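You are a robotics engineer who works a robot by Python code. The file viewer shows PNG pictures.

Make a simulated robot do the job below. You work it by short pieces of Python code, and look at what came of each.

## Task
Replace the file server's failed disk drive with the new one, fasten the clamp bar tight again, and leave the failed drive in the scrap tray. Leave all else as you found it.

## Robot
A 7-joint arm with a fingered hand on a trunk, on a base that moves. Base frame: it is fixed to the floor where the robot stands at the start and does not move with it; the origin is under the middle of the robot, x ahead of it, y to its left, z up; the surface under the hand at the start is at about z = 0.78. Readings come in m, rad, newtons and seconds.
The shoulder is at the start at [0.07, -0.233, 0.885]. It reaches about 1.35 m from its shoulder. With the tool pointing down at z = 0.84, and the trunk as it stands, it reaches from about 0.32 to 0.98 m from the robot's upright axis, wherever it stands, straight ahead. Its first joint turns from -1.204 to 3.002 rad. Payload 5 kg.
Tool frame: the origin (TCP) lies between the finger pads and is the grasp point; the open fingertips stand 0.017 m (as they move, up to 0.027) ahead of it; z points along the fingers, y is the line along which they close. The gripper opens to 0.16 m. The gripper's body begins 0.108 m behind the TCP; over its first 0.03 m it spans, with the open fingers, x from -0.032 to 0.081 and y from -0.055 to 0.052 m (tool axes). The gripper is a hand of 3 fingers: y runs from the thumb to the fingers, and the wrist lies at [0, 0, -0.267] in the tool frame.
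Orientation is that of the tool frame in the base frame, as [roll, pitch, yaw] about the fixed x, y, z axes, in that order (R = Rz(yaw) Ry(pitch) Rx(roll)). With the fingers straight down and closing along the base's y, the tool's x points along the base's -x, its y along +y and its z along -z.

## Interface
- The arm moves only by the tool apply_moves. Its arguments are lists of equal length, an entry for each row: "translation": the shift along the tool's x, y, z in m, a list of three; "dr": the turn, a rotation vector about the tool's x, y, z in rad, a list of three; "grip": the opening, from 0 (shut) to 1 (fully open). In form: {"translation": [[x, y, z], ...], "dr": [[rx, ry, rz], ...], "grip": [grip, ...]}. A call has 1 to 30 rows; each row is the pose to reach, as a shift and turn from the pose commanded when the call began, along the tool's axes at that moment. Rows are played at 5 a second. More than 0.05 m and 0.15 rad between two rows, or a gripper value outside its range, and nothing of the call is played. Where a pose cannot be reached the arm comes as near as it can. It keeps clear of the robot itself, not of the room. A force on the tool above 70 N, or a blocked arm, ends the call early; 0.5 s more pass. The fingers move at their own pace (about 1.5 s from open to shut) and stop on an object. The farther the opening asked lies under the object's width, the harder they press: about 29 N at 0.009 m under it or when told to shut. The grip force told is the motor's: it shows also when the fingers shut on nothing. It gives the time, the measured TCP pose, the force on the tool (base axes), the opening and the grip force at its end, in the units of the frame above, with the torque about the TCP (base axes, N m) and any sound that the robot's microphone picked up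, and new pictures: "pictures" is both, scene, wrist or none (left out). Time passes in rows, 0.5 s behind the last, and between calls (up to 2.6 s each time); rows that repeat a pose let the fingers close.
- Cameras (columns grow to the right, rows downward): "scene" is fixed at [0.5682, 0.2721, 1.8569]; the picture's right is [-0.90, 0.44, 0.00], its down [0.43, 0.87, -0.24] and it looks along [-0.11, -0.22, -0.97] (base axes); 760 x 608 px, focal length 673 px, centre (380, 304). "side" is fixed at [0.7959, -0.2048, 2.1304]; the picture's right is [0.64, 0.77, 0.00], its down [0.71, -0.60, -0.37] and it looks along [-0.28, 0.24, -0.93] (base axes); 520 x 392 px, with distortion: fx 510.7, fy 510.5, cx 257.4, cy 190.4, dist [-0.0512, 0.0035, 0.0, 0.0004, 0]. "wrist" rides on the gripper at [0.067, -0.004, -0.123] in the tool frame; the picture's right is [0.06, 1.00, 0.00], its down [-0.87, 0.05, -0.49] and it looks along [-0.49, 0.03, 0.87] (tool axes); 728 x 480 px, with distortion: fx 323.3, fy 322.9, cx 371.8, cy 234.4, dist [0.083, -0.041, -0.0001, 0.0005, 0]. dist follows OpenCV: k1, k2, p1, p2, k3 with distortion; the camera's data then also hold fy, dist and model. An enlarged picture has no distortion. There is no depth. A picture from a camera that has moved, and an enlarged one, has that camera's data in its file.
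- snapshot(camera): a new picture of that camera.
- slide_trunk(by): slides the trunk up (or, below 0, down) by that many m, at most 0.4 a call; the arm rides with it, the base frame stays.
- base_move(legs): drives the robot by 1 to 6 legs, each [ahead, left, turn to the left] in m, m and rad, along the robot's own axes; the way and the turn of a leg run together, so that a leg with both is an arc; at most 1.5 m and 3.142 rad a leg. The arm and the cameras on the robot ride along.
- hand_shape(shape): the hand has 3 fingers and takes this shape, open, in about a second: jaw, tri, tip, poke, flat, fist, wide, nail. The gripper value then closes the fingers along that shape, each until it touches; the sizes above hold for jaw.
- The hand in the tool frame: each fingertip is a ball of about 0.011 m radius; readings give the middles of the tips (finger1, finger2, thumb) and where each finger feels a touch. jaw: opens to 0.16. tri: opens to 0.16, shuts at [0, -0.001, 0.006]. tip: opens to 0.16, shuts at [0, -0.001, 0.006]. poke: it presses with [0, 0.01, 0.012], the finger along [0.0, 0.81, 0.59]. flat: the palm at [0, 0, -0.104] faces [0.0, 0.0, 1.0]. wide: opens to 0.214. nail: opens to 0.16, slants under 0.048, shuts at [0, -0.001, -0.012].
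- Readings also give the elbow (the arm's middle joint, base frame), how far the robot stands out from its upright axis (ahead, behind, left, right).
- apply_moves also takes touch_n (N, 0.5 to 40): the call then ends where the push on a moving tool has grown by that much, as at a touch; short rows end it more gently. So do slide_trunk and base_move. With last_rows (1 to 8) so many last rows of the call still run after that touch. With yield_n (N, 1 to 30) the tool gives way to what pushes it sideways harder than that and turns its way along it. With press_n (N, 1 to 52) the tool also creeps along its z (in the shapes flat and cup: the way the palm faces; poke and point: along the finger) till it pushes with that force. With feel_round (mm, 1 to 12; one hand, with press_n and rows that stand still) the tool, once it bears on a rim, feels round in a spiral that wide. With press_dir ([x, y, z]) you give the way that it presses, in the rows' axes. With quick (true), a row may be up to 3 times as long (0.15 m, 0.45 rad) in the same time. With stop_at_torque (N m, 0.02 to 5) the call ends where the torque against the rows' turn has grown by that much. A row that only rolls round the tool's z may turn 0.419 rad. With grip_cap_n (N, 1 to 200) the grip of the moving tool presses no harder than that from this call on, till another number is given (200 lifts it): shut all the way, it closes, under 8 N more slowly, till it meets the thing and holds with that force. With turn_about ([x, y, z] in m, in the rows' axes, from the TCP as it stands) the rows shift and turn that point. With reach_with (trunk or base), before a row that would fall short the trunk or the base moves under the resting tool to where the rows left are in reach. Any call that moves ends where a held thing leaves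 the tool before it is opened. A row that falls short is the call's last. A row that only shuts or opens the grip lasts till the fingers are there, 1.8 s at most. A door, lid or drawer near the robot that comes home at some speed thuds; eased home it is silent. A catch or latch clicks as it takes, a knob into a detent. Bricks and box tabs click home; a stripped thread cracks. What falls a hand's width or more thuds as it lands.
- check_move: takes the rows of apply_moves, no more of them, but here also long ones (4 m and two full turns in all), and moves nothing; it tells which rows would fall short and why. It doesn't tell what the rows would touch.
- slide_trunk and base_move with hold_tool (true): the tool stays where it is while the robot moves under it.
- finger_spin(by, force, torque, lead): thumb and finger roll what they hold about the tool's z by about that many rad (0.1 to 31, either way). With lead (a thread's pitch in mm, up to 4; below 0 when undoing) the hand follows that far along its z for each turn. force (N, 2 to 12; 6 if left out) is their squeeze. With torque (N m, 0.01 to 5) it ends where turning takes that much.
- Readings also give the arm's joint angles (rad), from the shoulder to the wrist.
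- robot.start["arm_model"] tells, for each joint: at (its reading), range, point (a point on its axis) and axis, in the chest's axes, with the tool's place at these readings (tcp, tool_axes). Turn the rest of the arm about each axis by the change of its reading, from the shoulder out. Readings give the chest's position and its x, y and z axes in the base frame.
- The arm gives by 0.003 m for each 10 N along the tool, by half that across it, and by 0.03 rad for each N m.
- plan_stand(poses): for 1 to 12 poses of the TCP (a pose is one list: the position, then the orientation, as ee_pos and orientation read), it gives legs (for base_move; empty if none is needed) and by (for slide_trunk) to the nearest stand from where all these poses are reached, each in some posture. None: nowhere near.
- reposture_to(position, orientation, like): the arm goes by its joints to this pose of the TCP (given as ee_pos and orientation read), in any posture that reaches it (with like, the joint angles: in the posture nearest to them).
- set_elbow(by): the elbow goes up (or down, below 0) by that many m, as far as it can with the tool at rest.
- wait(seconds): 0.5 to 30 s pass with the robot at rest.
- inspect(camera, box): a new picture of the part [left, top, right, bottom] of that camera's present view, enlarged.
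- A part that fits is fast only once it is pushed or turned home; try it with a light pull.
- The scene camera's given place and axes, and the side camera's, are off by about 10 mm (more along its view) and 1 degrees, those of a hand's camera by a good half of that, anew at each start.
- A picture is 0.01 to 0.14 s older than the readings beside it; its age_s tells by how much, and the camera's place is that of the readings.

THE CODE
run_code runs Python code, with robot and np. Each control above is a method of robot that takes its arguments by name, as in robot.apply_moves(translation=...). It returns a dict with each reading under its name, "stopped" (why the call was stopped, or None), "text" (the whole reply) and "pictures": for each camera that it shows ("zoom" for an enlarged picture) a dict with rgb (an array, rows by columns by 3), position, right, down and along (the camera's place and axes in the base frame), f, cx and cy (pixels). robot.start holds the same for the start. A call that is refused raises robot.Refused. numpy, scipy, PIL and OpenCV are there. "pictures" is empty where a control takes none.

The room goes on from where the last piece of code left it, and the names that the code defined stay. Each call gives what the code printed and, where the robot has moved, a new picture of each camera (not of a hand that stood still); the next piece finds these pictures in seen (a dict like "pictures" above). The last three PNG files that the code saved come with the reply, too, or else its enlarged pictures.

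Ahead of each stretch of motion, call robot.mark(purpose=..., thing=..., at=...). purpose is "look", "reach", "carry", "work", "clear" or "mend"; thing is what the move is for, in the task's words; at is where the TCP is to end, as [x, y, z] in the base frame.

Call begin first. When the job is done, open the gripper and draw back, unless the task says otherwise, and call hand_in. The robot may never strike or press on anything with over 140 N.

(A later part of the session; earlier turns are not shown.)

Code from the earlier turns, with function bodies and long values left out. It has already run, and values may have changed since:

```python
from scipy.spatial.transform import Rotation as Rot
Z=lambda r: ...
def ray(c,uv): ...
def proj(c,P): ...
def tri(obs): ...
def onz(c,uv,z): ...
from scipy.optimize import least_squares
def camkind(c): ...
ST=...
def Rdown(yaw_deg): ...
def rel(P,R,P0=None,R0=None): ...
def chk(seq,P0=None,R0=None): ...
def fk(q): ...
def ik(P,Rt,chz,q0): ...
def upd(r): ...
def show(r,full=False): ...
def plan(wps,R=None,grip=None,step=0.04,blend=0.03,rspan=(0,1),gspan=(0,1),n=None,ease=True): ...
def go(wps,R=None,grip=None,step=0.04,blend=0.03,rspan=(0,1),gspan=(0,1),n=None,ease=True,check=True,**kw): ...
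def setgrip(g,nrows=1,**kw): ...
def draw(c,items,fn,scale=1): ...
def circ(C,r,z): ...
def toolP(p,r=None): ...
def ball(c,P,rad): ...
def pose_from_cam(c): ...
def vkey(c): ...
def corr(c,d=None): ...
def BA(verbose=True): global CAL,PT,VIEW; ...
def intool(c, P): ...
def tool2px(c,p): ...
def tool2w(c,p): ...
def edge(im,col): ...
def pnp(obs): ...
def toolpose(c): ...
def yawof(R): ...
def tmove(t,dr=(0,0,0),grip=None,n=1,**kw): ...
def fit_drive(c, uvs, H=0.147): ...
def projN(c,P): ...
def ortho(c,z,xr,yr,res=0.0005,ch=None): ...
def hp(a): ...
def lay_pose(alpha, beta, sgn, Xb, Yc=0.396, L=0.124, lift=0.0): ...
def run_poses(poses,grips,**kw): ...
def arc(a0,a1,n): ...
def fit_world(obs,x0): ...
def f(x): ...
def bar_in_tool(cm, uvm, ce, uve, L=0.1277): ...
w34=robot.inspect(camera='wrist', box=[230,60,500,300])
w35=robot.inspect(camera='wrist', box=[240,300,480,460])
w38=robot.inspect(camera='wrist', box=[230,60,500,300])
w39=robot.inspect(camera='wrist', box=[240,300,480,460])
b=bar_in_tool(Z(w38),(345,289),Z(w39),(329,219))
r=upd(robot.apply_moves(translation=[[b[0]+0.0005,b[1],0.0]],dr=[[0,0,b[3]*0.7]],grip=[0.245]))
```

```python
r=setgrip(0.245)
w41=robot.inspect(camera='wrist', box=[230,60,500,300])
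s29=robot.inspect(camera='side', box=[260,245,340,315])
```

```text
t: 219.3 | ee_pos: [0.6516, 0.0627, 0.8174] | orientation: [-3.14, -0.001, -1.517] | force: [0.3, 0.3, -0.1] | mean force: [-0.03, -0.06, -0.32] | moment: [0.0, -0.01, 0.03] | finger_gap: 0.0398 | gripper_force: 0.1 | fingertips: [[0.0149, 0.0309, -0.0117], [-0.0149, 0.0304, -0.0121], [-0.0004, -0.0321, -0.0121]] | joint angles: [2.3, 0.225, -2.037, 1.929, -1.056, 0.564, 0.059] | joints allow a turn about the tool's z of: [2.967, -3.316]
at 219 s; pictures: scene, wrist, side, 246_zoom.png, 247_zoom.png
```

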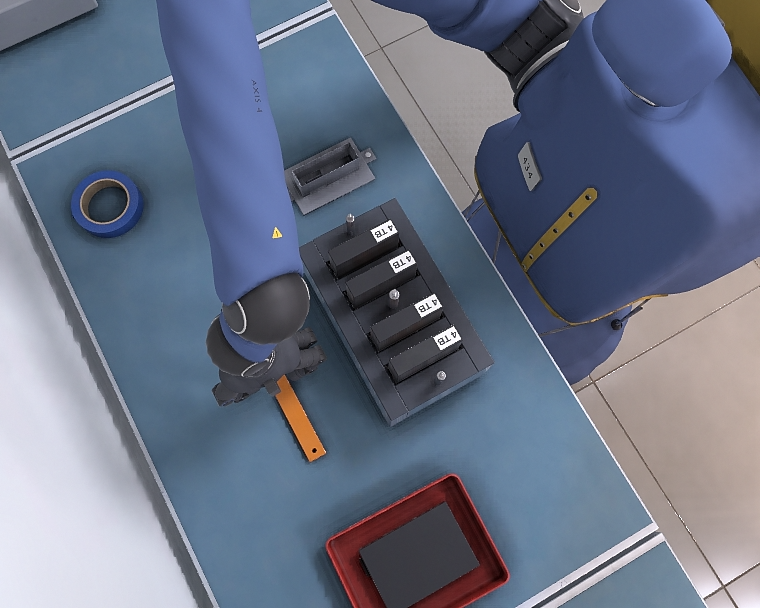

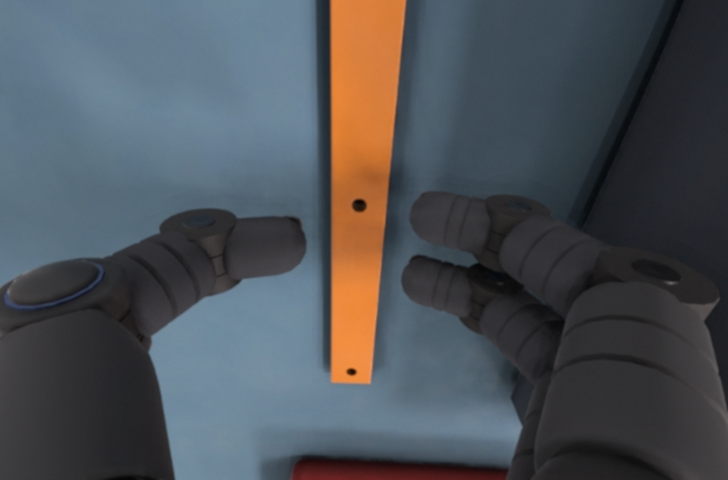

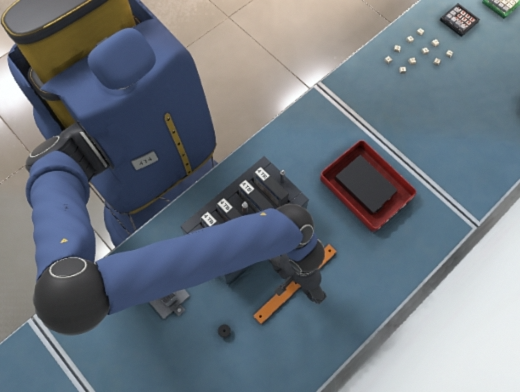

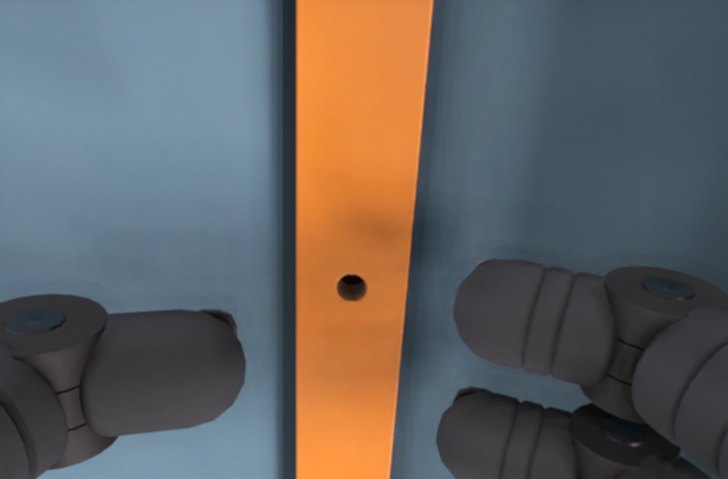

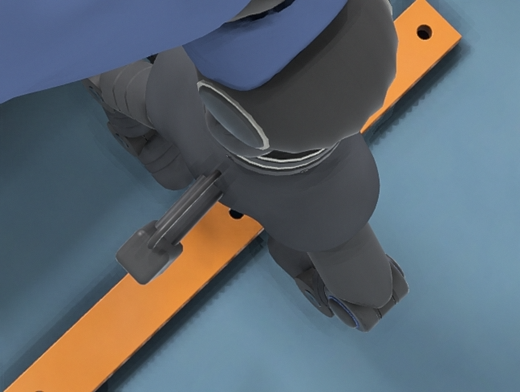

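```python
zs=[0.008,0.018,0.026,0.030,0.033,0.036,0.039,0.042]
r=upd(robot.apply_moves(translation=[[0,0,z] for z in zs],dr=[[0,0,0]]*len(zs),grip=[0.245]*len(zs),touch_n=3)); show(r)
w42=robot.inspect(camera='wrist', box=[230,90,500,330])
assert r['stopped'] is not None
r=setgrip(0.0,nrows=4,grip_cap_n=6,press_n=3)
w43=robot.inspect(camera='wrist', box=[230,90,500,330])
w44=robot.inspect(camera='wrist', box=[240,320,480,480])
```

```text
t: 221.9 | ee_pos: [0.6535, 0.0618, 0.78] | orientation: [-3.141, -0.001, -1.517] | force: [0.5, -0.2, 1.7] | moment: [-0.04, 0.01, 0.0] | finger_gap: 0.0398 | gripper_force: 0.0 | fingertips: [[0.0151, 0.0303, -0.0128], [-0.015, 0.0314, -0.0122], [-0.0004, -0.0321, -0.0121]] | touch: [[0.015, 0.024, -0.0012], -, -] | joint angles: [2.25, 0.218, -2.049, 1.939, -1.044, 0.504, 0.072] | joints allow a turn about the tool's z of: [2.967, -3.316] | stopped in row 8: the force on the tool changed by as much as was asked; the commanded pose now lies on the row's line, as far along as the tool got
t: 224.3 | ee_pos: [0.6536, 0.0614, 0.7783] | orientation: [-3.14, -0.001, -1.517] | force: [0.1, 1.3, 2.9] | mean force: [-0.62, 0.86, 3.12] | moment: [-0.01, 0.03, -0.03] | finger_gap: 0.0237 | gripper_force: 6.4 | fingertips: [[0.0147, 0.0213, -0.0116], [-0.015, 0.0203, -0.0114], [0.0009, -0.0259, -0.0137]] | touch: [[0.0157, 0.0152, -0.0079], [-0.0144, 0.0128, -0.0102], [0.0001, -0.0165, -0.0114]] | joint angles: [2.248, 0.218, -2.049, 1.941, -1.044, 0.501, 0.073] | joints allow a turn about the tool's z of: [2.967, -3.316]
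at 224 s; pictures: scene, wrist, side, 250_zoom.png, 252_zoom.png, 253_zoom.png
```

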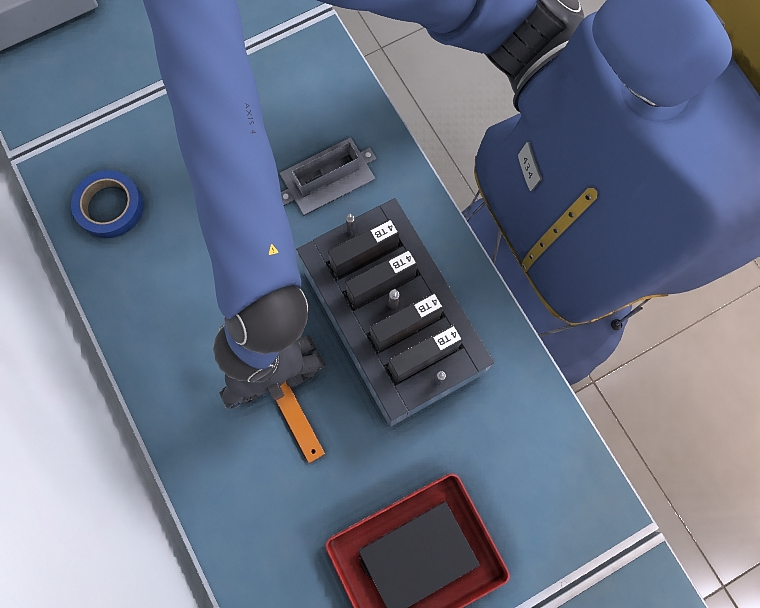

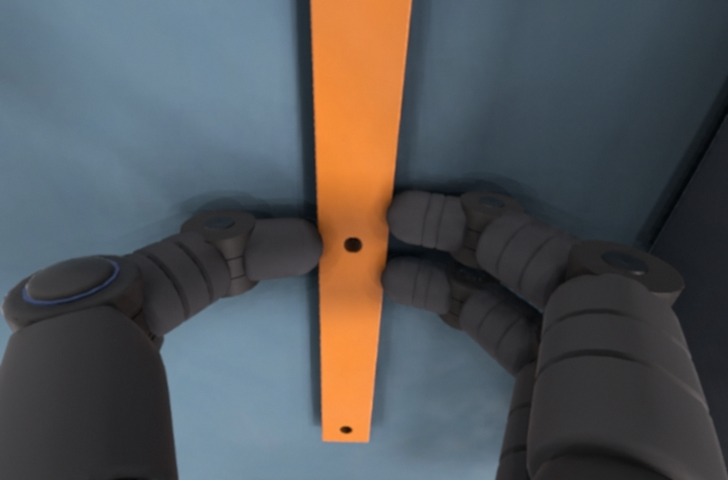

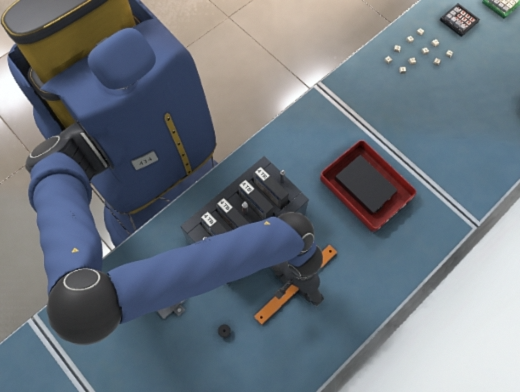

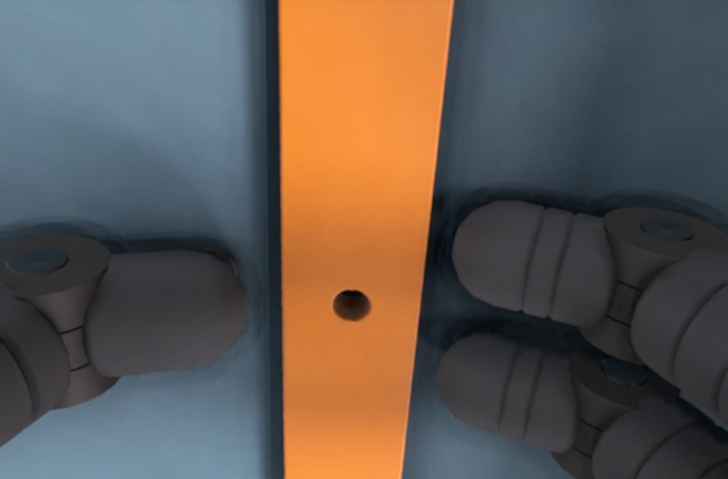

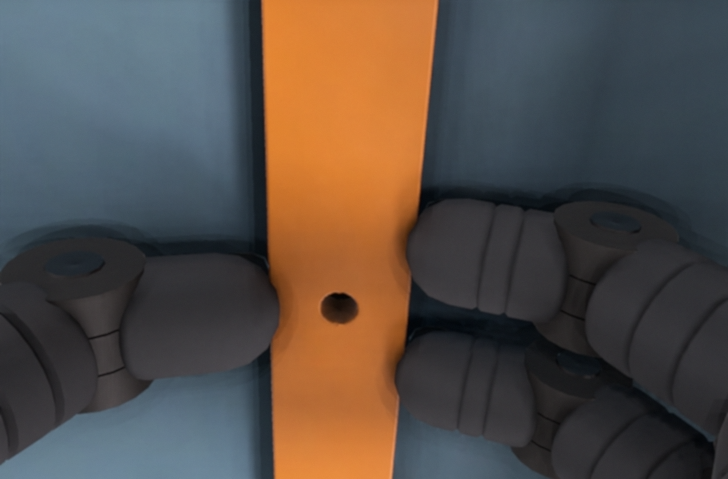

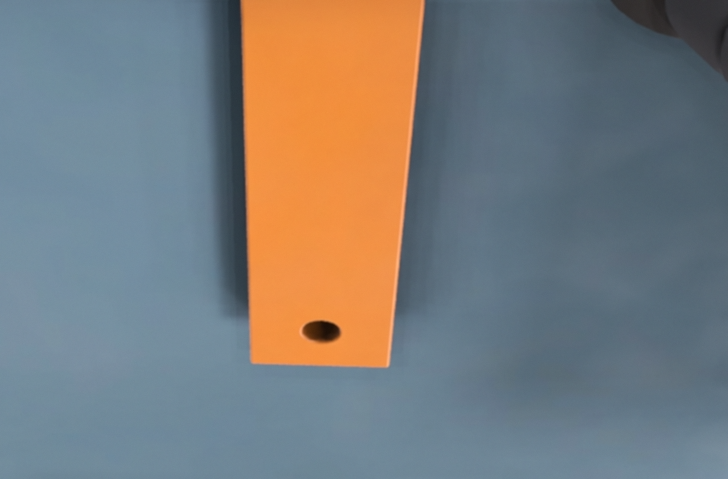

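```python
r=upd(robot.apply_moves(translation=[[0,0,0]]*5,dr=[[-0.012,0,0],[-0.025,0,0],[-0.035,0,0],[-0.035,0,0],[-0.035,0,0]],grip=[0.0]*5,press_n=10,turn_about=[0,0,-0.008])); show(r)
w45=robot.inspect(camera='wrist', box=[230,90,500,330])
w46=robot.inspect(camera='wrist', box=[240,320,480,480])
```

```text
t: 225.5 | ee_pos: [0.6515, 0.0615, 0.7789] | orientation: [3.113, 0.005, -1.513] | force: [-0.9, 0.3, 9.3] | mean force: [-1.22, 0.13, 9.78] | moment: [-0.03, -0.09, -0.04] | finger_gap: 0.0243 | gripper_force: 6.0 | fingertips: [[0.0147, 0.0213, -0.0116], [-0.015, 0.0203, -0.0114], [0.0009, -0.0259, -0.0137]] | touch: [[0.0165, 0.0135, -0.0089], [-0.015, 0.0133, -0.0118], [-0.0006, -0.0203, -0.0076]] | joint angles: [2.239, 0.218, -2.051, 1.922, -1.045, 0.532, 0.052] | joints allow a turn about the tool's z of: [2.967, -3.316]
at 226 s; pictures: scene, wrist, side, 256_zoom.png, 257_zoom.png
```

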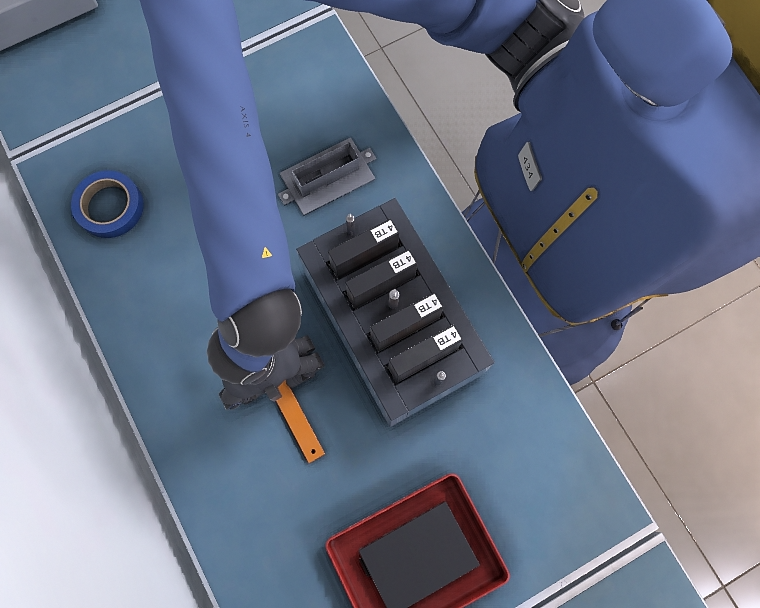

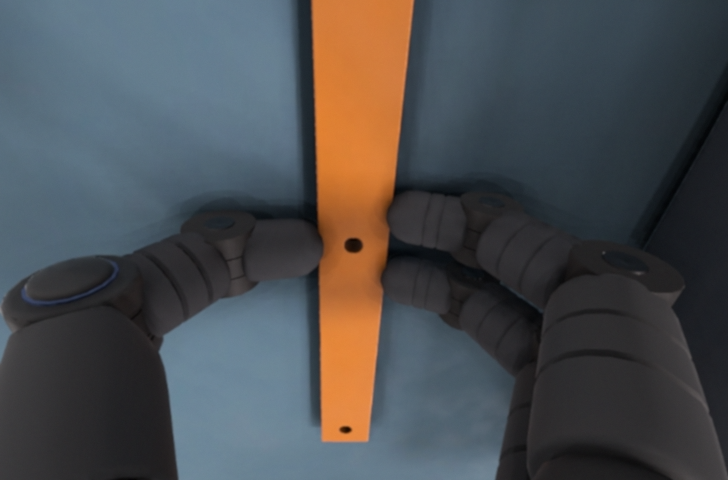

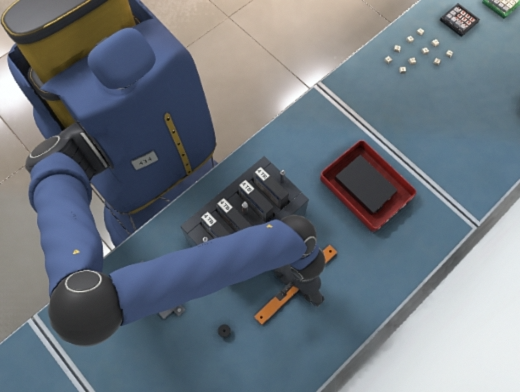

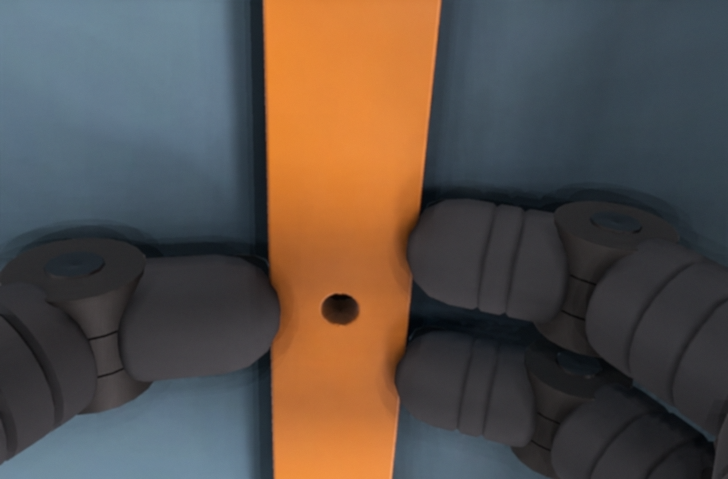

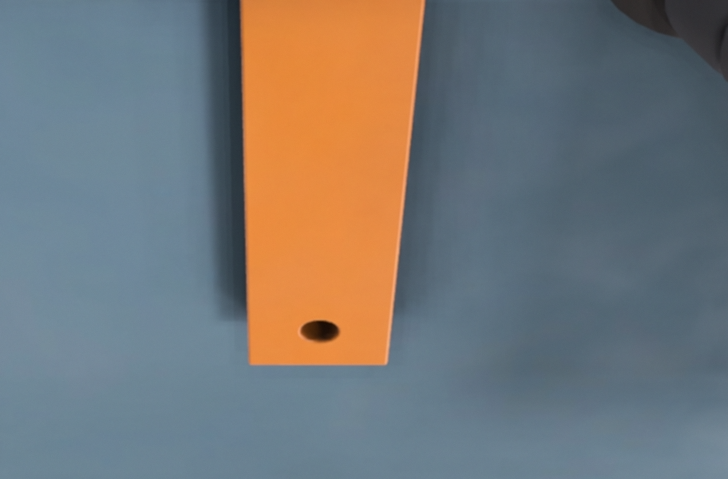

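```python
robot.mark(purpose='carry',thing='clamp bar',at=[0.4477,0.0577,0.96])
up=ST['cmdR'].inv().apply([0,0,1.0])
r=tmove(up*0.024,n=3)
w47=robot.inspect(camera='wrist', box=[230,90,500,330])
w48=robot.inspect(camera='wrist', box=[240,320,480,480])
```

```text
t: 226.5 | ee_pos: [0.6529, 0.0614, 0.7981] | orientation: [3.109, 0.003, -1.512] | force: [0.3, -0.3, -1.2] | moment: [0.0, 0.01, -0.04] | finger_gap: 0.0232 | gripper_force: 6.1 | fingertips: [[0.0147, 0.0213, -0.0116], [-0.015, 0.0203, -0.0114], [0.0003, -0.025, -0.0134]] | touch: [[0.0151, 0.0117, -0.0106], [-0.0148, 0.0116, -0.0114], [0.0, -0.016, -0.0093]] | joint angles: [2.26, 0.222, -2.035, 1.913, -1.063, 0.565, 0.042] | joints allow a turn about the tool's z of: [2.967, -3.316]
at 226 s; pictures: scene, wrist, side, 260_zoom.png, 261_zoom.png
```

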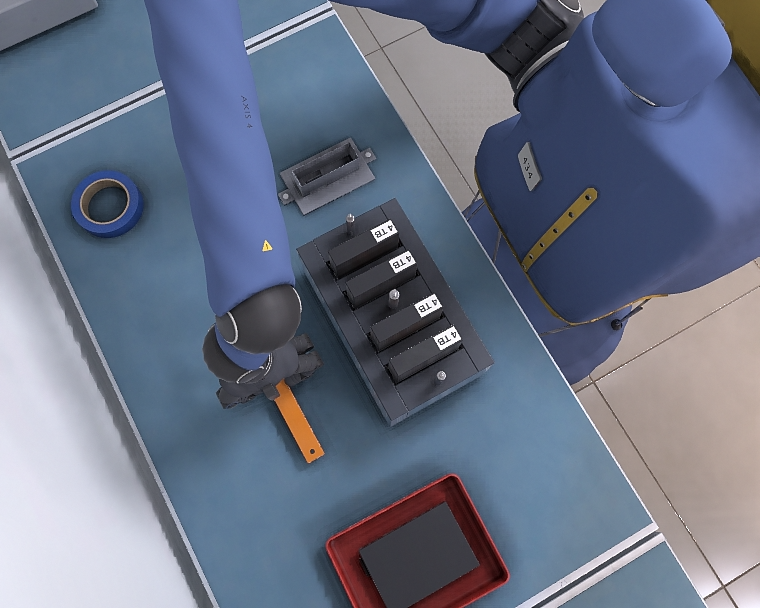

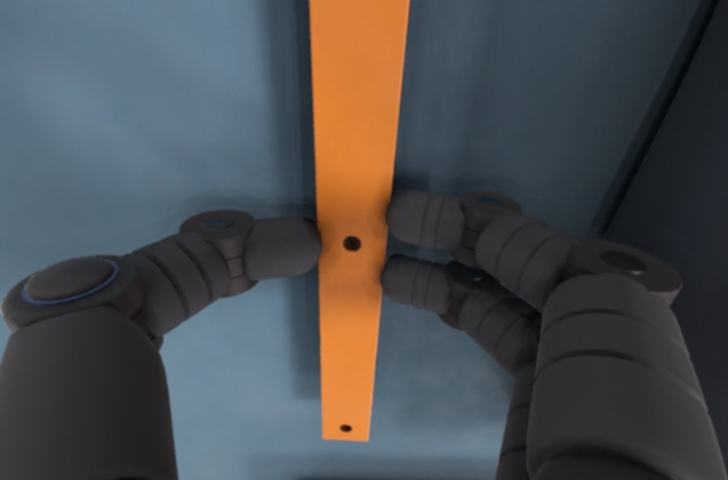

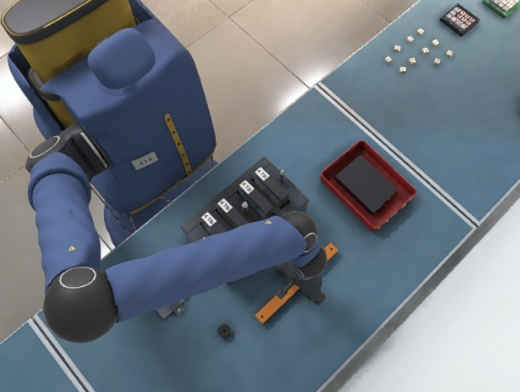

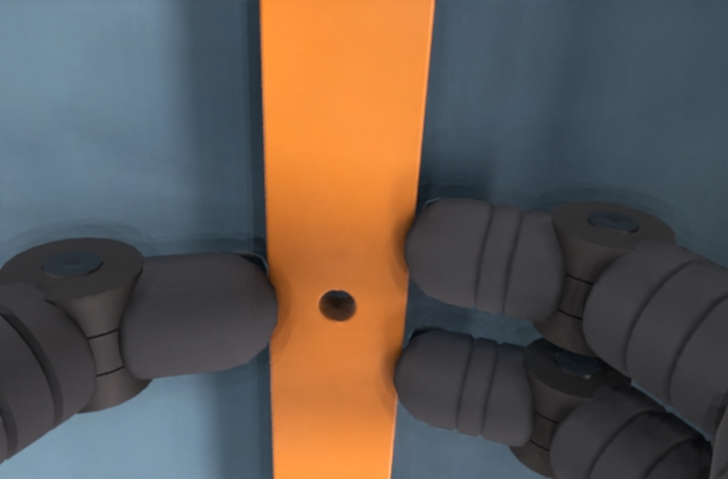

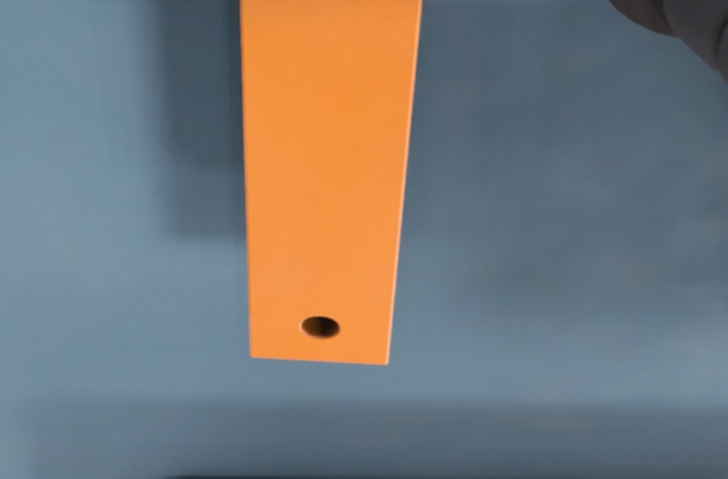

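```python
w49=robot.inspect(camera='wrist', box=[240,320,480,480]); print(w49['text'])
def end_edge(c):
    im=c['rgb'].astype(float); o=im[...,0]-im[...,2]; m=(o>60)
    ys,xs=np.nonzero(m[250:]); ymax=ys.max()+250
    row=m[ymax-25]; x0,x1=np.nonzero(row)[0][[0,-1]]
    out=[]
    for x in range(x0+6,x1-8):
        col=o[ymax-40:ymax+8,x]; t=(col[-3:].mean()+np.median(col[15:28]))/2
        i=np.nonzero(col>t)[0][-1]; out.append((x,ymax-40+i+(col[i]-t)/(col[i]-col[i+1])))
    out=np.array(out); p=np.polyfit(out[:,0],out[:,1],1); return x0,x1,p[0],np.polyval(p,(x0+x1)/2)
for w in (w44,w46,w48,w49): print(end_edge(Z(w)))
```

```text
3.08 times; it has an f, cx and cy of its own
(np.int64(250), np.int64(391), np.float64(0.029677893961957587), np.float64(364.99946338935916))
(np.int64(248), np.int64(389), np.float64(0.0010655521039768774), np.float64(364.3821920911393))
(np.int64(250), np.int64(389), np.float64(0.05685562181637994), np.float64(360.66421182719193))
(np.int64(250), np.int64(389), np.float64(0.05676814174523821), np.float64(360.66474686993723))
at 226 s; pictures: 263_zoom.png
```

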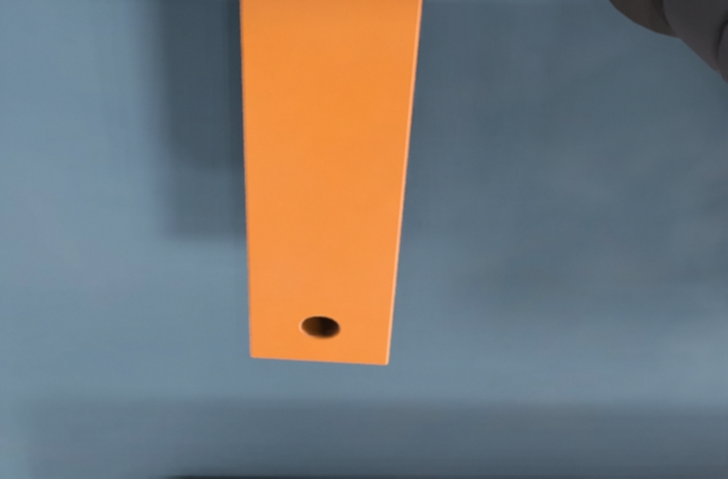

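```python
r=upd(robot.wait(seconds=1.0)); show(r)
w50=robot.inspect(camera='wrist', box=[240,320,480,480]); print(end_edge(Z(w50)))
w51=robot.inspect(camera='wrist', box=[280,190,440,300])
```

```text
t: 227.5 | ee_pos: [0.6529, 0.0616, 0.7977] | orientation: [3.109, 0.003, -1.512] | force: [-0.2, -0.8, -1.0] | mean force: [0.04, 0.07, -0.83] | moment: [0.0, 0.04, 0.03] | finger_gap: 0.0232 | gripper_force: 5.7 | fingertips: [[0.0147, 0.0213, -0.0116], [-0.015, 0.0203, -0.0114], [0.0003, -0.025, -0.0134]] | touch: [[0.0139, 0.012, -0.0113], [-0.0151, 0.0123, -0.0115], [0.0004, -0.0162, -0.0103]] | joint angles: [2.26, 0.222, -2.035, 1.913, -1.063, 0.565, 0.042]
(np.int64(250), np.int64(389), np.float64(0.056805348879459), np.float64(360.5240932103753))
at 227 s; pictures: scene, wrist, side, 265_zoom.png, 266_zoom.png
```

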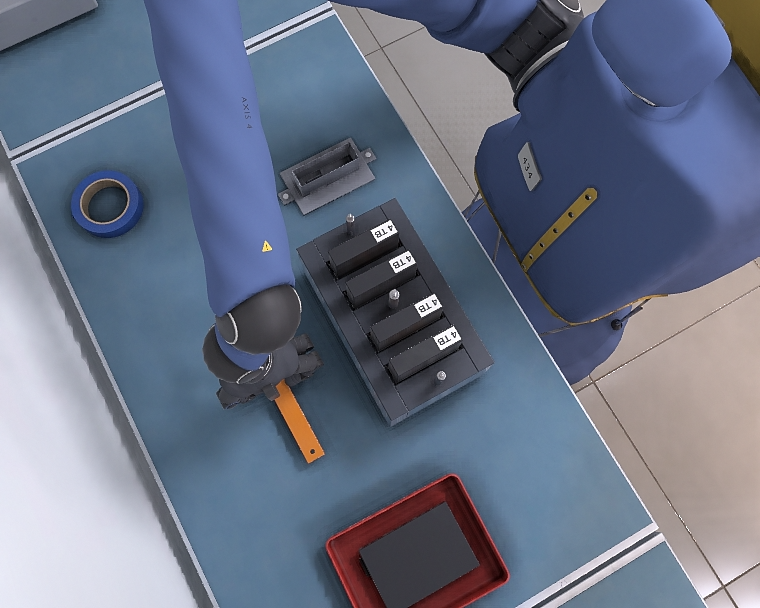

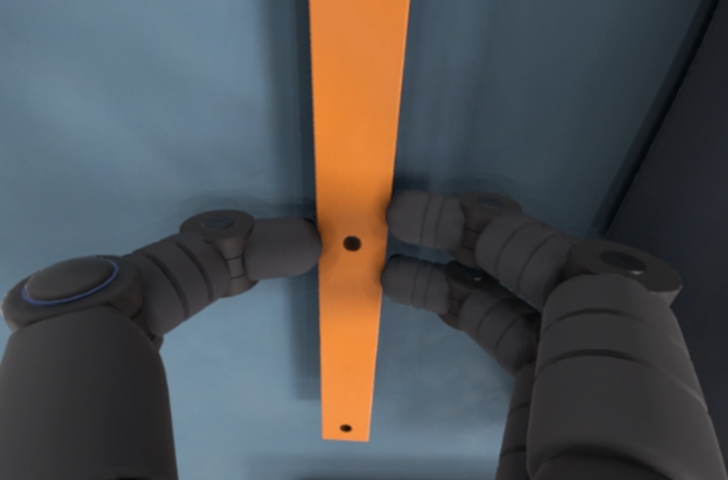

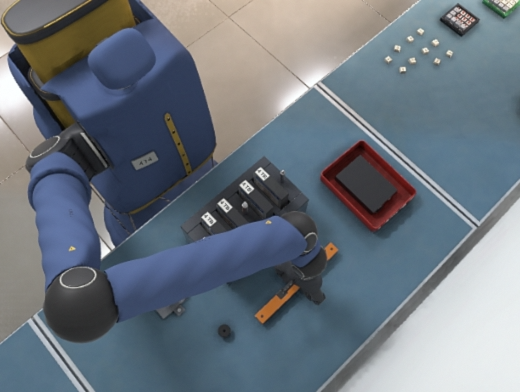

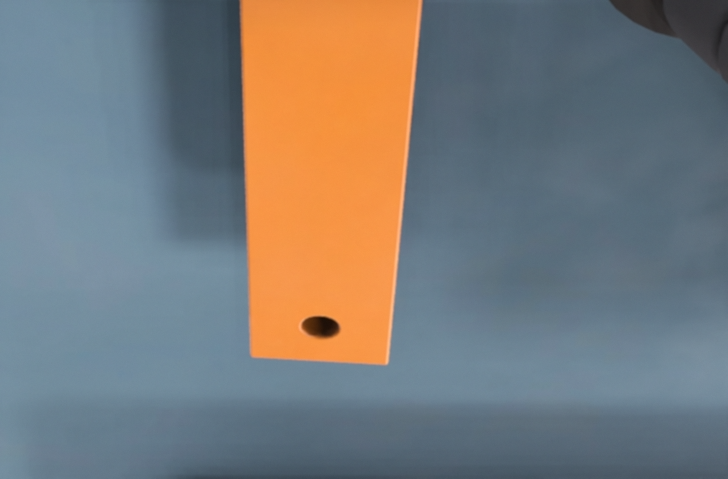

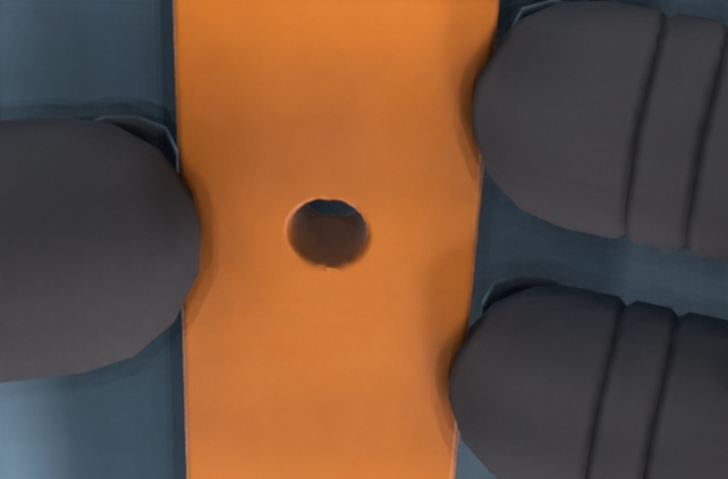

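```python
bt=bar_in_tool(Z(w51),(328,234),Z(w50),(320,327)); print(bt)
RB=Rdown(92.94)*Rot.from_rotvec([0.031,0,0])*Rot.from_rotvec([0,0,-bt[3]])
tg=np.array([PT['stud'][0],PT['stud'][1],0.998])-RB.apply(bt[:3]); print(tg)
P=ST['cmdP']
r=go([[P[0],P[1],1.015],[tg[0],tg[1],1.018],tg],R=RB,grip=0.0,blend=[0.08,0.02],step=0.028)
w52=robot.inspect(camera='wrist', box=[215,60,515,300])
w53=robot.inspect(camera='wrist', box=[240,320,480,480]); print(end_edge(Z(w53)))
s30=robot.inspect(camera='scene', box=[400,335,480,400])
for w in (w52,w53):
    c=corr(Z(w)); print({n:proj(c,PT[n]).round(0).tolist() for n in PT if 0<proj(c,PT[n])[0]<728 and 0<proj(c,PT[n])[1]<480})
```

```text
[-0.0006 -0.0024 -0.0113 -0.0051]
[0.4457 0.057  0.9866]
t: 231.4 | ee_pos: [0.4449, 0.0574, 0.9941] | orientation: [-3.113, -0.001, -1.521] | force: [0.0, 0.2, -1.1] | moment: [-0.01, 0.01, 0.0] | finger_gap: 0.0089 | gripper_force: 0.0 | fingertips: [[0.0147, 0.0144, -0.0127], [-0.0152, 0.014, -0.0115], [0.0001, -0.0174, -0.0135]] | joint angles: [2.557, 0.337, -1.696, 2.183, -1.136, 0.836, 0.361] | joints allow a turn about the tool's z of: [2.618, -3.491] | stopped in row 17: the held thing left the tool; the commanded pose is now the measured one
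(np.int64(0), np.int64(269), np.float64(0.07531721547606106), np.float64(278.20427895607395))
{'nut': [343.0, 333.0], 'f_nl': [572.0, 104.0], 'f_nr': [555.0, 190.0], 'fd_fl': [139.0, 62.0], 'fd_fr': [150.0, 173.0], 'fd_nl': [579.0, 92.0], 'fd_nr': [558.0, 200.0], 'stud': [346.0, 308.0], 'd3_fl': [170.0, 337.0], 'd3_fr': [177.0, 411.0], 'd3_nl': [526.0, 362.0], 'd3_nr': [512.0, 432.0], 'd3_lab_fl': [407.0, 363.0], 'd3_lab_nl': [519.0, 371.0], 'd3_lab_nr': [508.0, 427.0], 'd3_lab_fr': [402.0, 420.0], 'd4_fl': [185.0, 479.0]}
{'pinB': [335.0, 169.0], 'd4_nr': [563.0, 54.0], 'box_nr': [638.0, 33.0], 'tray_nl': [269.0, 56.0], 'tray_nr': [257.0, 287.0], 'barB_n': [394.0, 204.0], 'barB_f': [275.0, 198.0], 'd4_fr': [117.0, 31.0], 'd4_lab_fr': [419.0, 45.0]}
at 232 s; pictures: scene, wrist, side, 270_zoom.png, 271_zoom.png, 272_zoom.png
```

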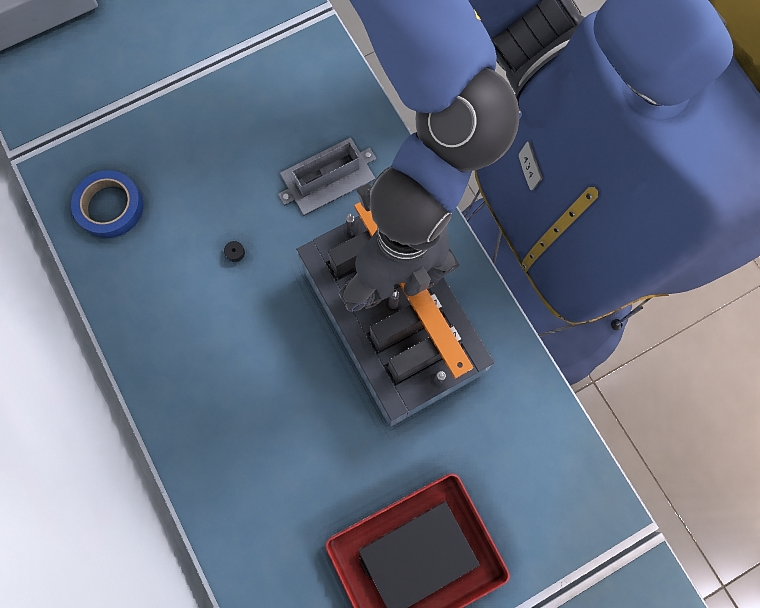

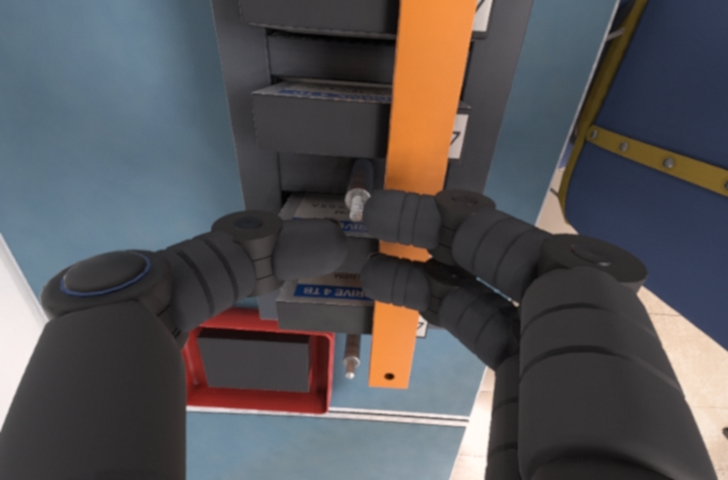

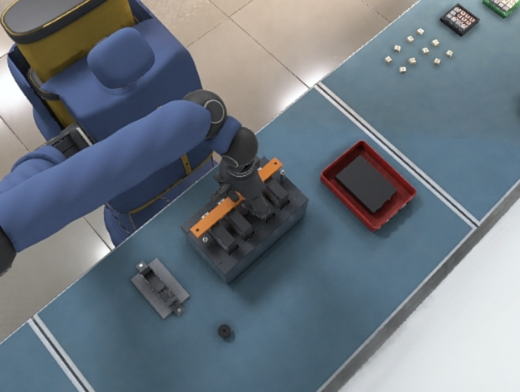

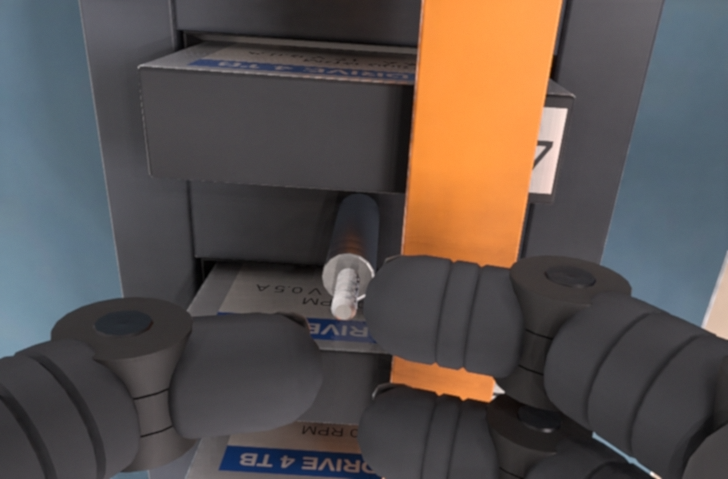

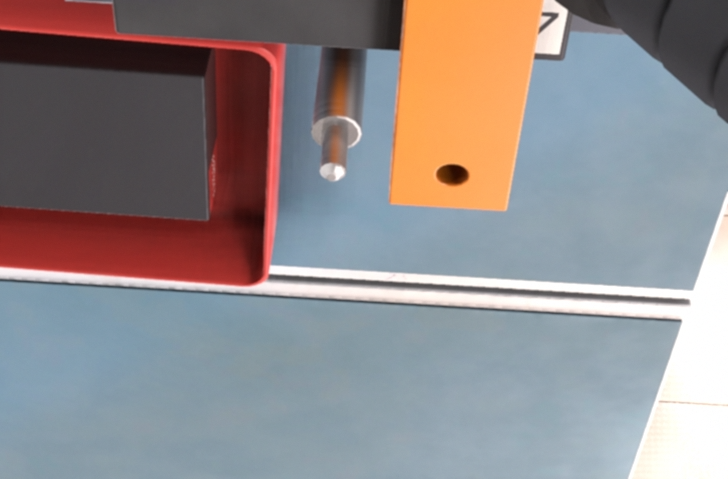

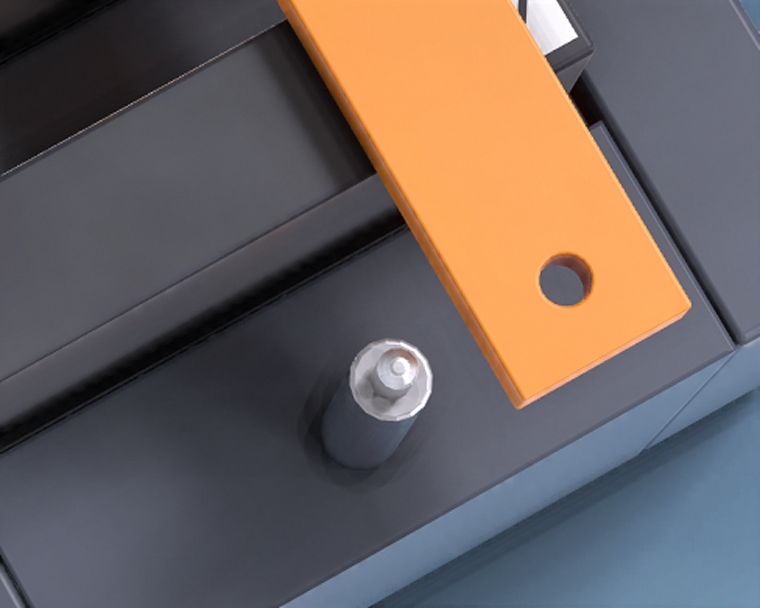

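```python
s31=robot.inspect(camera='side', box=[180,150,300,260])
w54=robot.inspect(camera='wrist', box=[330,0,520,130])
s32=robot.inspect(camera='scene', box=[325,185,405,250])
obs=[(Z(w53),(333,172),'pinB'),(Z(w53),(116,32),'d4_fr'),(Z(w53),(562,55),'d4_nr'),(Z(w53),(638,34),'box_nr'),(Z(w52),(345,309),'stud'),(Z(w52),(139,66),'fd_fl'),(Z(w52),(150,176),'fd_fr')]
pnp(obs)
c=corr(Z(w52)); ce=corr(Z(w53)); ZB=0.9692
hB=onz(ce,(452,174),ZB); print('hole B',hB,onz(corr(Z(s30)),(566,279),ZB))
e=[onz(c,uv,ZB) for uv in ((423,0),(404,250),(563,0),(522,245))]; print(np.array(e))
ee=[onz(ce,uv,ZB) for uv in ((390,204),(507,211))]; print(np.array(ee))
far=np.array([e[0],e[1],ee[0]]); near=np.array([e[2],e[3],ee[1]])
pf=np.polyfit(far[:,1],far[:,0],1); pn=np.polyfit(near[:,1],near[:,0],1); print(pf,pn)
ys=PT['stud'][1]; print('far edge at stud',np.polyval(pf,ys),'near',np.polyval(pn,ys),'yaw',90-np.degrees(np.arctan((pf[0]+pn[0])/2)))
# finger widths
for nm,cc,uv,z in (('f1 inner',Z(w51),(600,234),-0.012),('f2 inner',Z(w51),(580,290),-0.012),('f1 outer',Z(w51),(600,1),-0.012)):
    print(nm,least_squares(lambda p:tool2px(cc,[p[0],p[1],z])-uv,[0,0]).x)
```

```text
pnp [ 0.0003 -0.0002 -0.0006  0.0012 -0.0003  0.0001] rms 0.8084474252139932
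hole B [0.4143 0.183  0.9692] [0.4135 0.1844 0.9692]
[[ 0.4386 -0.0078  0.9692]
 [ 0.4354  0.0457  0.9692]
 [ 0.4107 -0.0109  0.9692]
 [ 0.4074  0.041   0.9692]]
[[0.4272 0.1955 0.9692]
 [0.3998 0.1942 0.9692]]
[-0.056   0.4381] [-0.0523  0.4099]
far edge at stud 0.43483806880670245 near 0.4068516532171179 yaw 93.0993695202948
f1 inner [0.0013 0.0231]
f2 inner [-0.0051  0.022 ]
f1 outer [0.0245 0.0201]
at 232 s; pictures: 274_zoom.png, 275_zoom.png, 276_zoom.png
```

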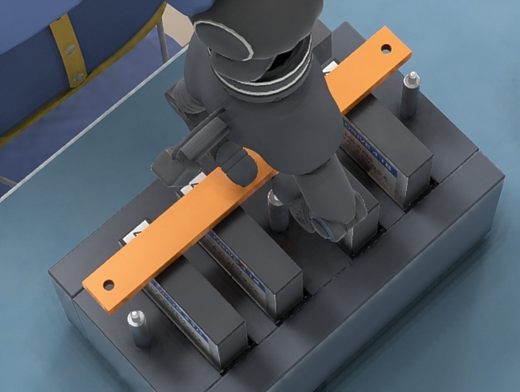

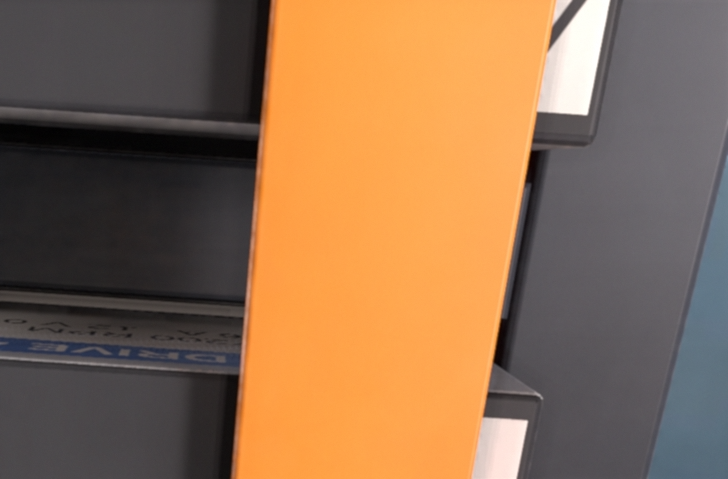

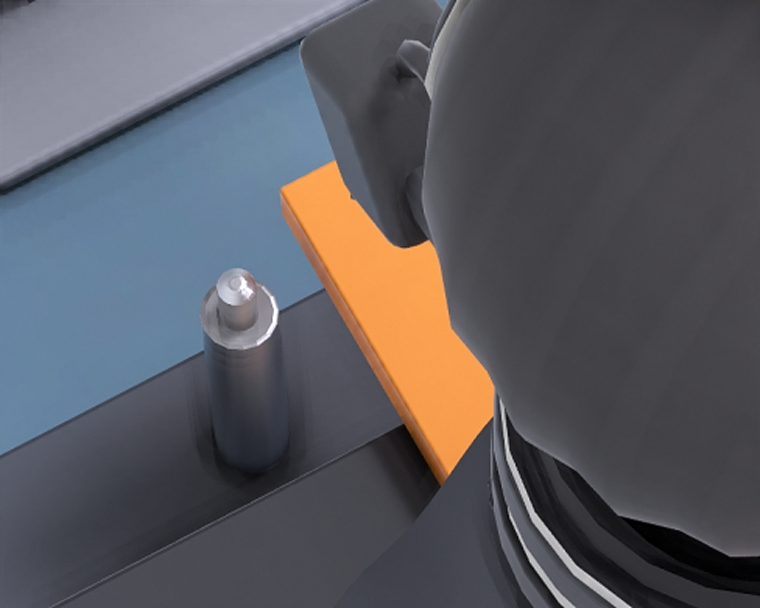

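```python
BC=np.array([0.4209,0.0563,0.9692]); RB2=Rdown(273.05)
robot.mark(purpose='mend',thing='clamp bar',at=[0.4209,0.0563,0.9715])
P0=ST['cmdP'].copy(); Rc=ST['cmdR']; y0=yawof(Rc); tilt=(Rdown(y0).inv()*Rc).as_rotvec()
n=25; v=np.ones(n); v[0]=0.4; v[1]=0.75; v[-1]=0.4; v[-2]=0.75; poses=[]
for u in np.cumsum(v)/v.sum():
    Pz=P0+(np.array([BC[0],BC[1],1.025])-P0)*[u,u,min(1,u*3)]
    poses.append((Pz,Rdown(y0+(273.05-y0)*u)*Rot.from_rotvec(tilt*(1-u))))
# rows as rotation vectors that run on past half a turn
T=[];D=[]
for P_,R_ in poses:
    t_,d_=rel(P_,R_); d_=np.array(d_)
    if D and np.linalg.norm(d_-D[-1])>1: d_=d_*(1-2*np.pi/np.linalg.norm(d_))
    T.append(t_); D.append(d_.tolist())
G=np.linspace(0.06,0.9,n).tolist()
print(D[-1],robot.check_move(translation=T,dr=D,grip=G)['text'])
```

```text
[0.0016495935816049924, -0.04495791185620233, -3.1446924362856508] every row is in reach
fingertips at the last pose, as now bent (base frame): [[0.432, 0.072, 1.037], [0.434, 0.042, 1.037], [0.406, 0.055, 1.038]]
at 232 s; pictures: scene, wrist, side
```

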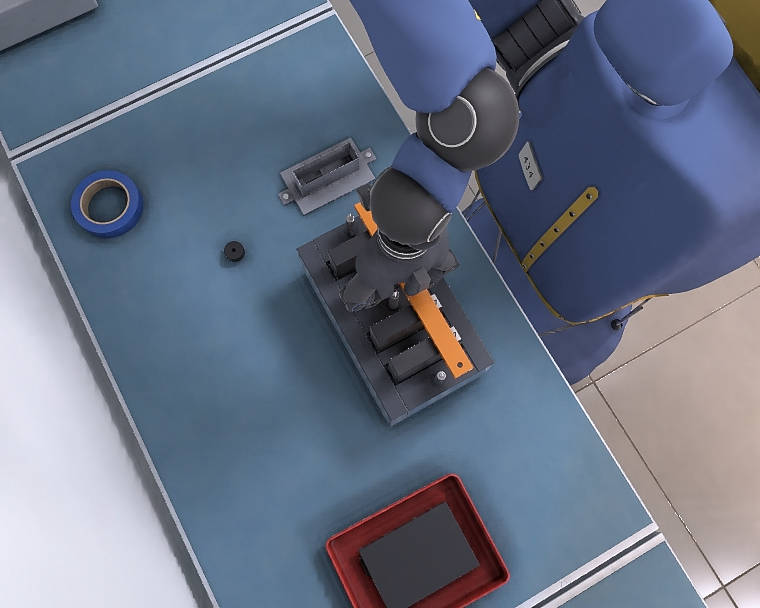

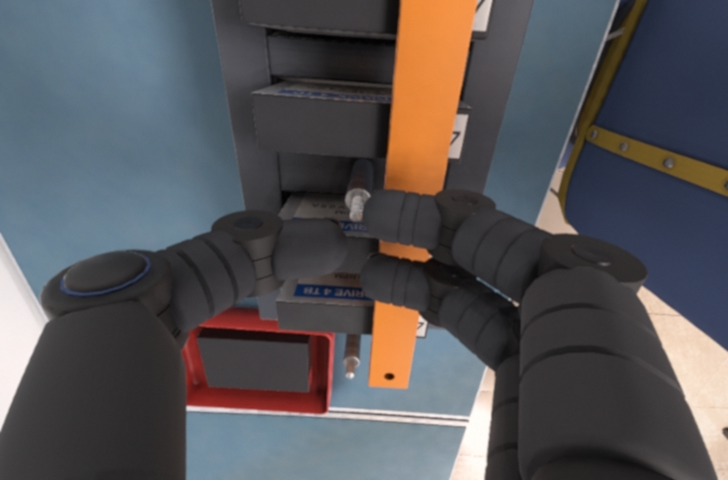

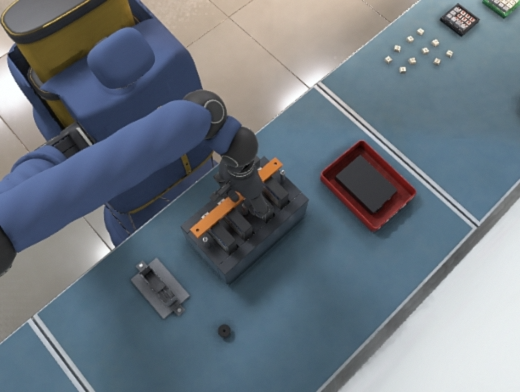

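```python
r=upd(robot.apply_moves(translation=T,dr=D,grip=G,grip_cap_n=20)); ST['grip']=G[-1]; show(r)
show(upd(robot.hand_shape(shape='tip'))); ST['grip']=1.0
r=go([[BC[0],BC[1],1.006]],R=RB2,grip=0.25,n=7,gspan=(0,0.25))
w55=robot.inspect(camera='wrist', box=[215,60,515,300])
w56=robot.inspect(camera='wrist', box=[250,280,490,440])
w57=robot.inspect(camera='wrist', box=[370,160,500,290])
for w in (w55,w56):
    c=corr(Z(w)); print({n:proj(c,PT[n]).round(0).tolist() for n in PT if 0<proj(c,PT[n])[0]<728 and 0<proj(c,PT[n])[1]<480})
```

```text
t: 237.0 | ee_pos: [0.4203, 0.0558, 1.0258] | orientation: [-3.141, -0.001, 1.623] | force: [-0.2, -0.4, -0.2] | moment: [0.01, 0.0, 0.0] | finger_gap: 0.142 | gripper_force: 0.1 | fingertips: [[0.0153, 0.082, 0.0056], [-0.0145, 0.0823, 0.0075], [-0.0002, -0.0839, 0.0048]] | joint angles: [2.744, 0.332, -1.843, 2.178, -0.922, 0.962, -2.737] | joints allow a turn about the tool's z of: [5.76, -0.349]
t: 237.9 | ee_pos: [0.4202, 0.0559, 1.0259] | orientation: [-3.141, -0.001, 1.621] | force: [0.4, -0.7, 0.3] | moment: [-0.01, 0.02, 0.01] | finger_gap: 0.1587 | gripper_force: 0.1 | fingertips: [[0.0156, 0.0911, 0.0061], [-0.0149, 0.0908, 0.0067], [-0.0003, -0.0928, 0.0048]] | joint angles: [2.744, 0.332, -1.843, 2.178, -0.922, 0.962, -2.735]
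t: 239.7 | ee_pos: [0.4223, 0.0572, 1.006] | orientation: [-3.141, -0.001, 1.621] | force: [-0.5, -0.7, -0.1] | moment: [0.02, 0.04, -0.02] | finger_gap: 0.0601 | gripper_force: 0.0 | fingertips: [[0.0149, 0.0346, 0.0067], [-0.0139, 0.0334, 0.0069], [0.0004, -0.0492, 0.0047]] | joint angles: [2.717, 0.326, -1.84, 2.203, -0.909, 0.922, -2.709] | joints allow a turn about the tool's z of: [5.76, -0.349]
{'nut': [463.0, 314.0], 'f_nl': [276.0, 390.0], 'f_nr': [275.0, 334.0], 'fd_fl': [587.0, 411.0], 'fd_fr': [606.0, 342.0], 'fd_nl': [272.0, 396.0], 'fd_nr': [270.0, 326.0], 'stud': [458.0, 293.0], 'd1_fr': [570.0, 477.0], 'd1_nr': [271.0, 464.0], 'd1_lab_nr': [274.0, 469.0], 'd1_lab_fr': [372.0, 473.0], 'd3_fl': [645.0, 192.0], 'd3_fr': [672.0, 92.0], 'd3_nl': [267.0, 168.0], 'd3_nr': [264.0, 66.0], 'd3_lab_fl': [395.0, 164.0], 'd3_lab_nl': [272.0, 156.0], 'd3_lab_nr': [271.0, 73.0], 'd3_lab_fr': [401.0, 82.0]}
{'pinA': [419.0, 250.0], 'box_nl': [125.0, 99.0], 'new_nr': [137.0, 455.0], 'new_fr': [438.0, 459.0], 'bolt': [476.0, 152.0], 'barA_n': [358.0, 278.0], 'barA_f': [470.0, 282.0], 'd1_fr': [661.0, 60.0], 'd1_nr': [208.0, 41.0], 'd1_lab_nr': [212.0, 48.0], 'd1_lab_fr': [360.0, 55.0], 'd1_lab_fl': [357.0, 122.0], 'd1_lab_nl': [216.0, 117.0]}
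at 240 s; pictures: scene, wrist, side, 283_zoom.png, 284_zoom.png, 285_zoom.png
```

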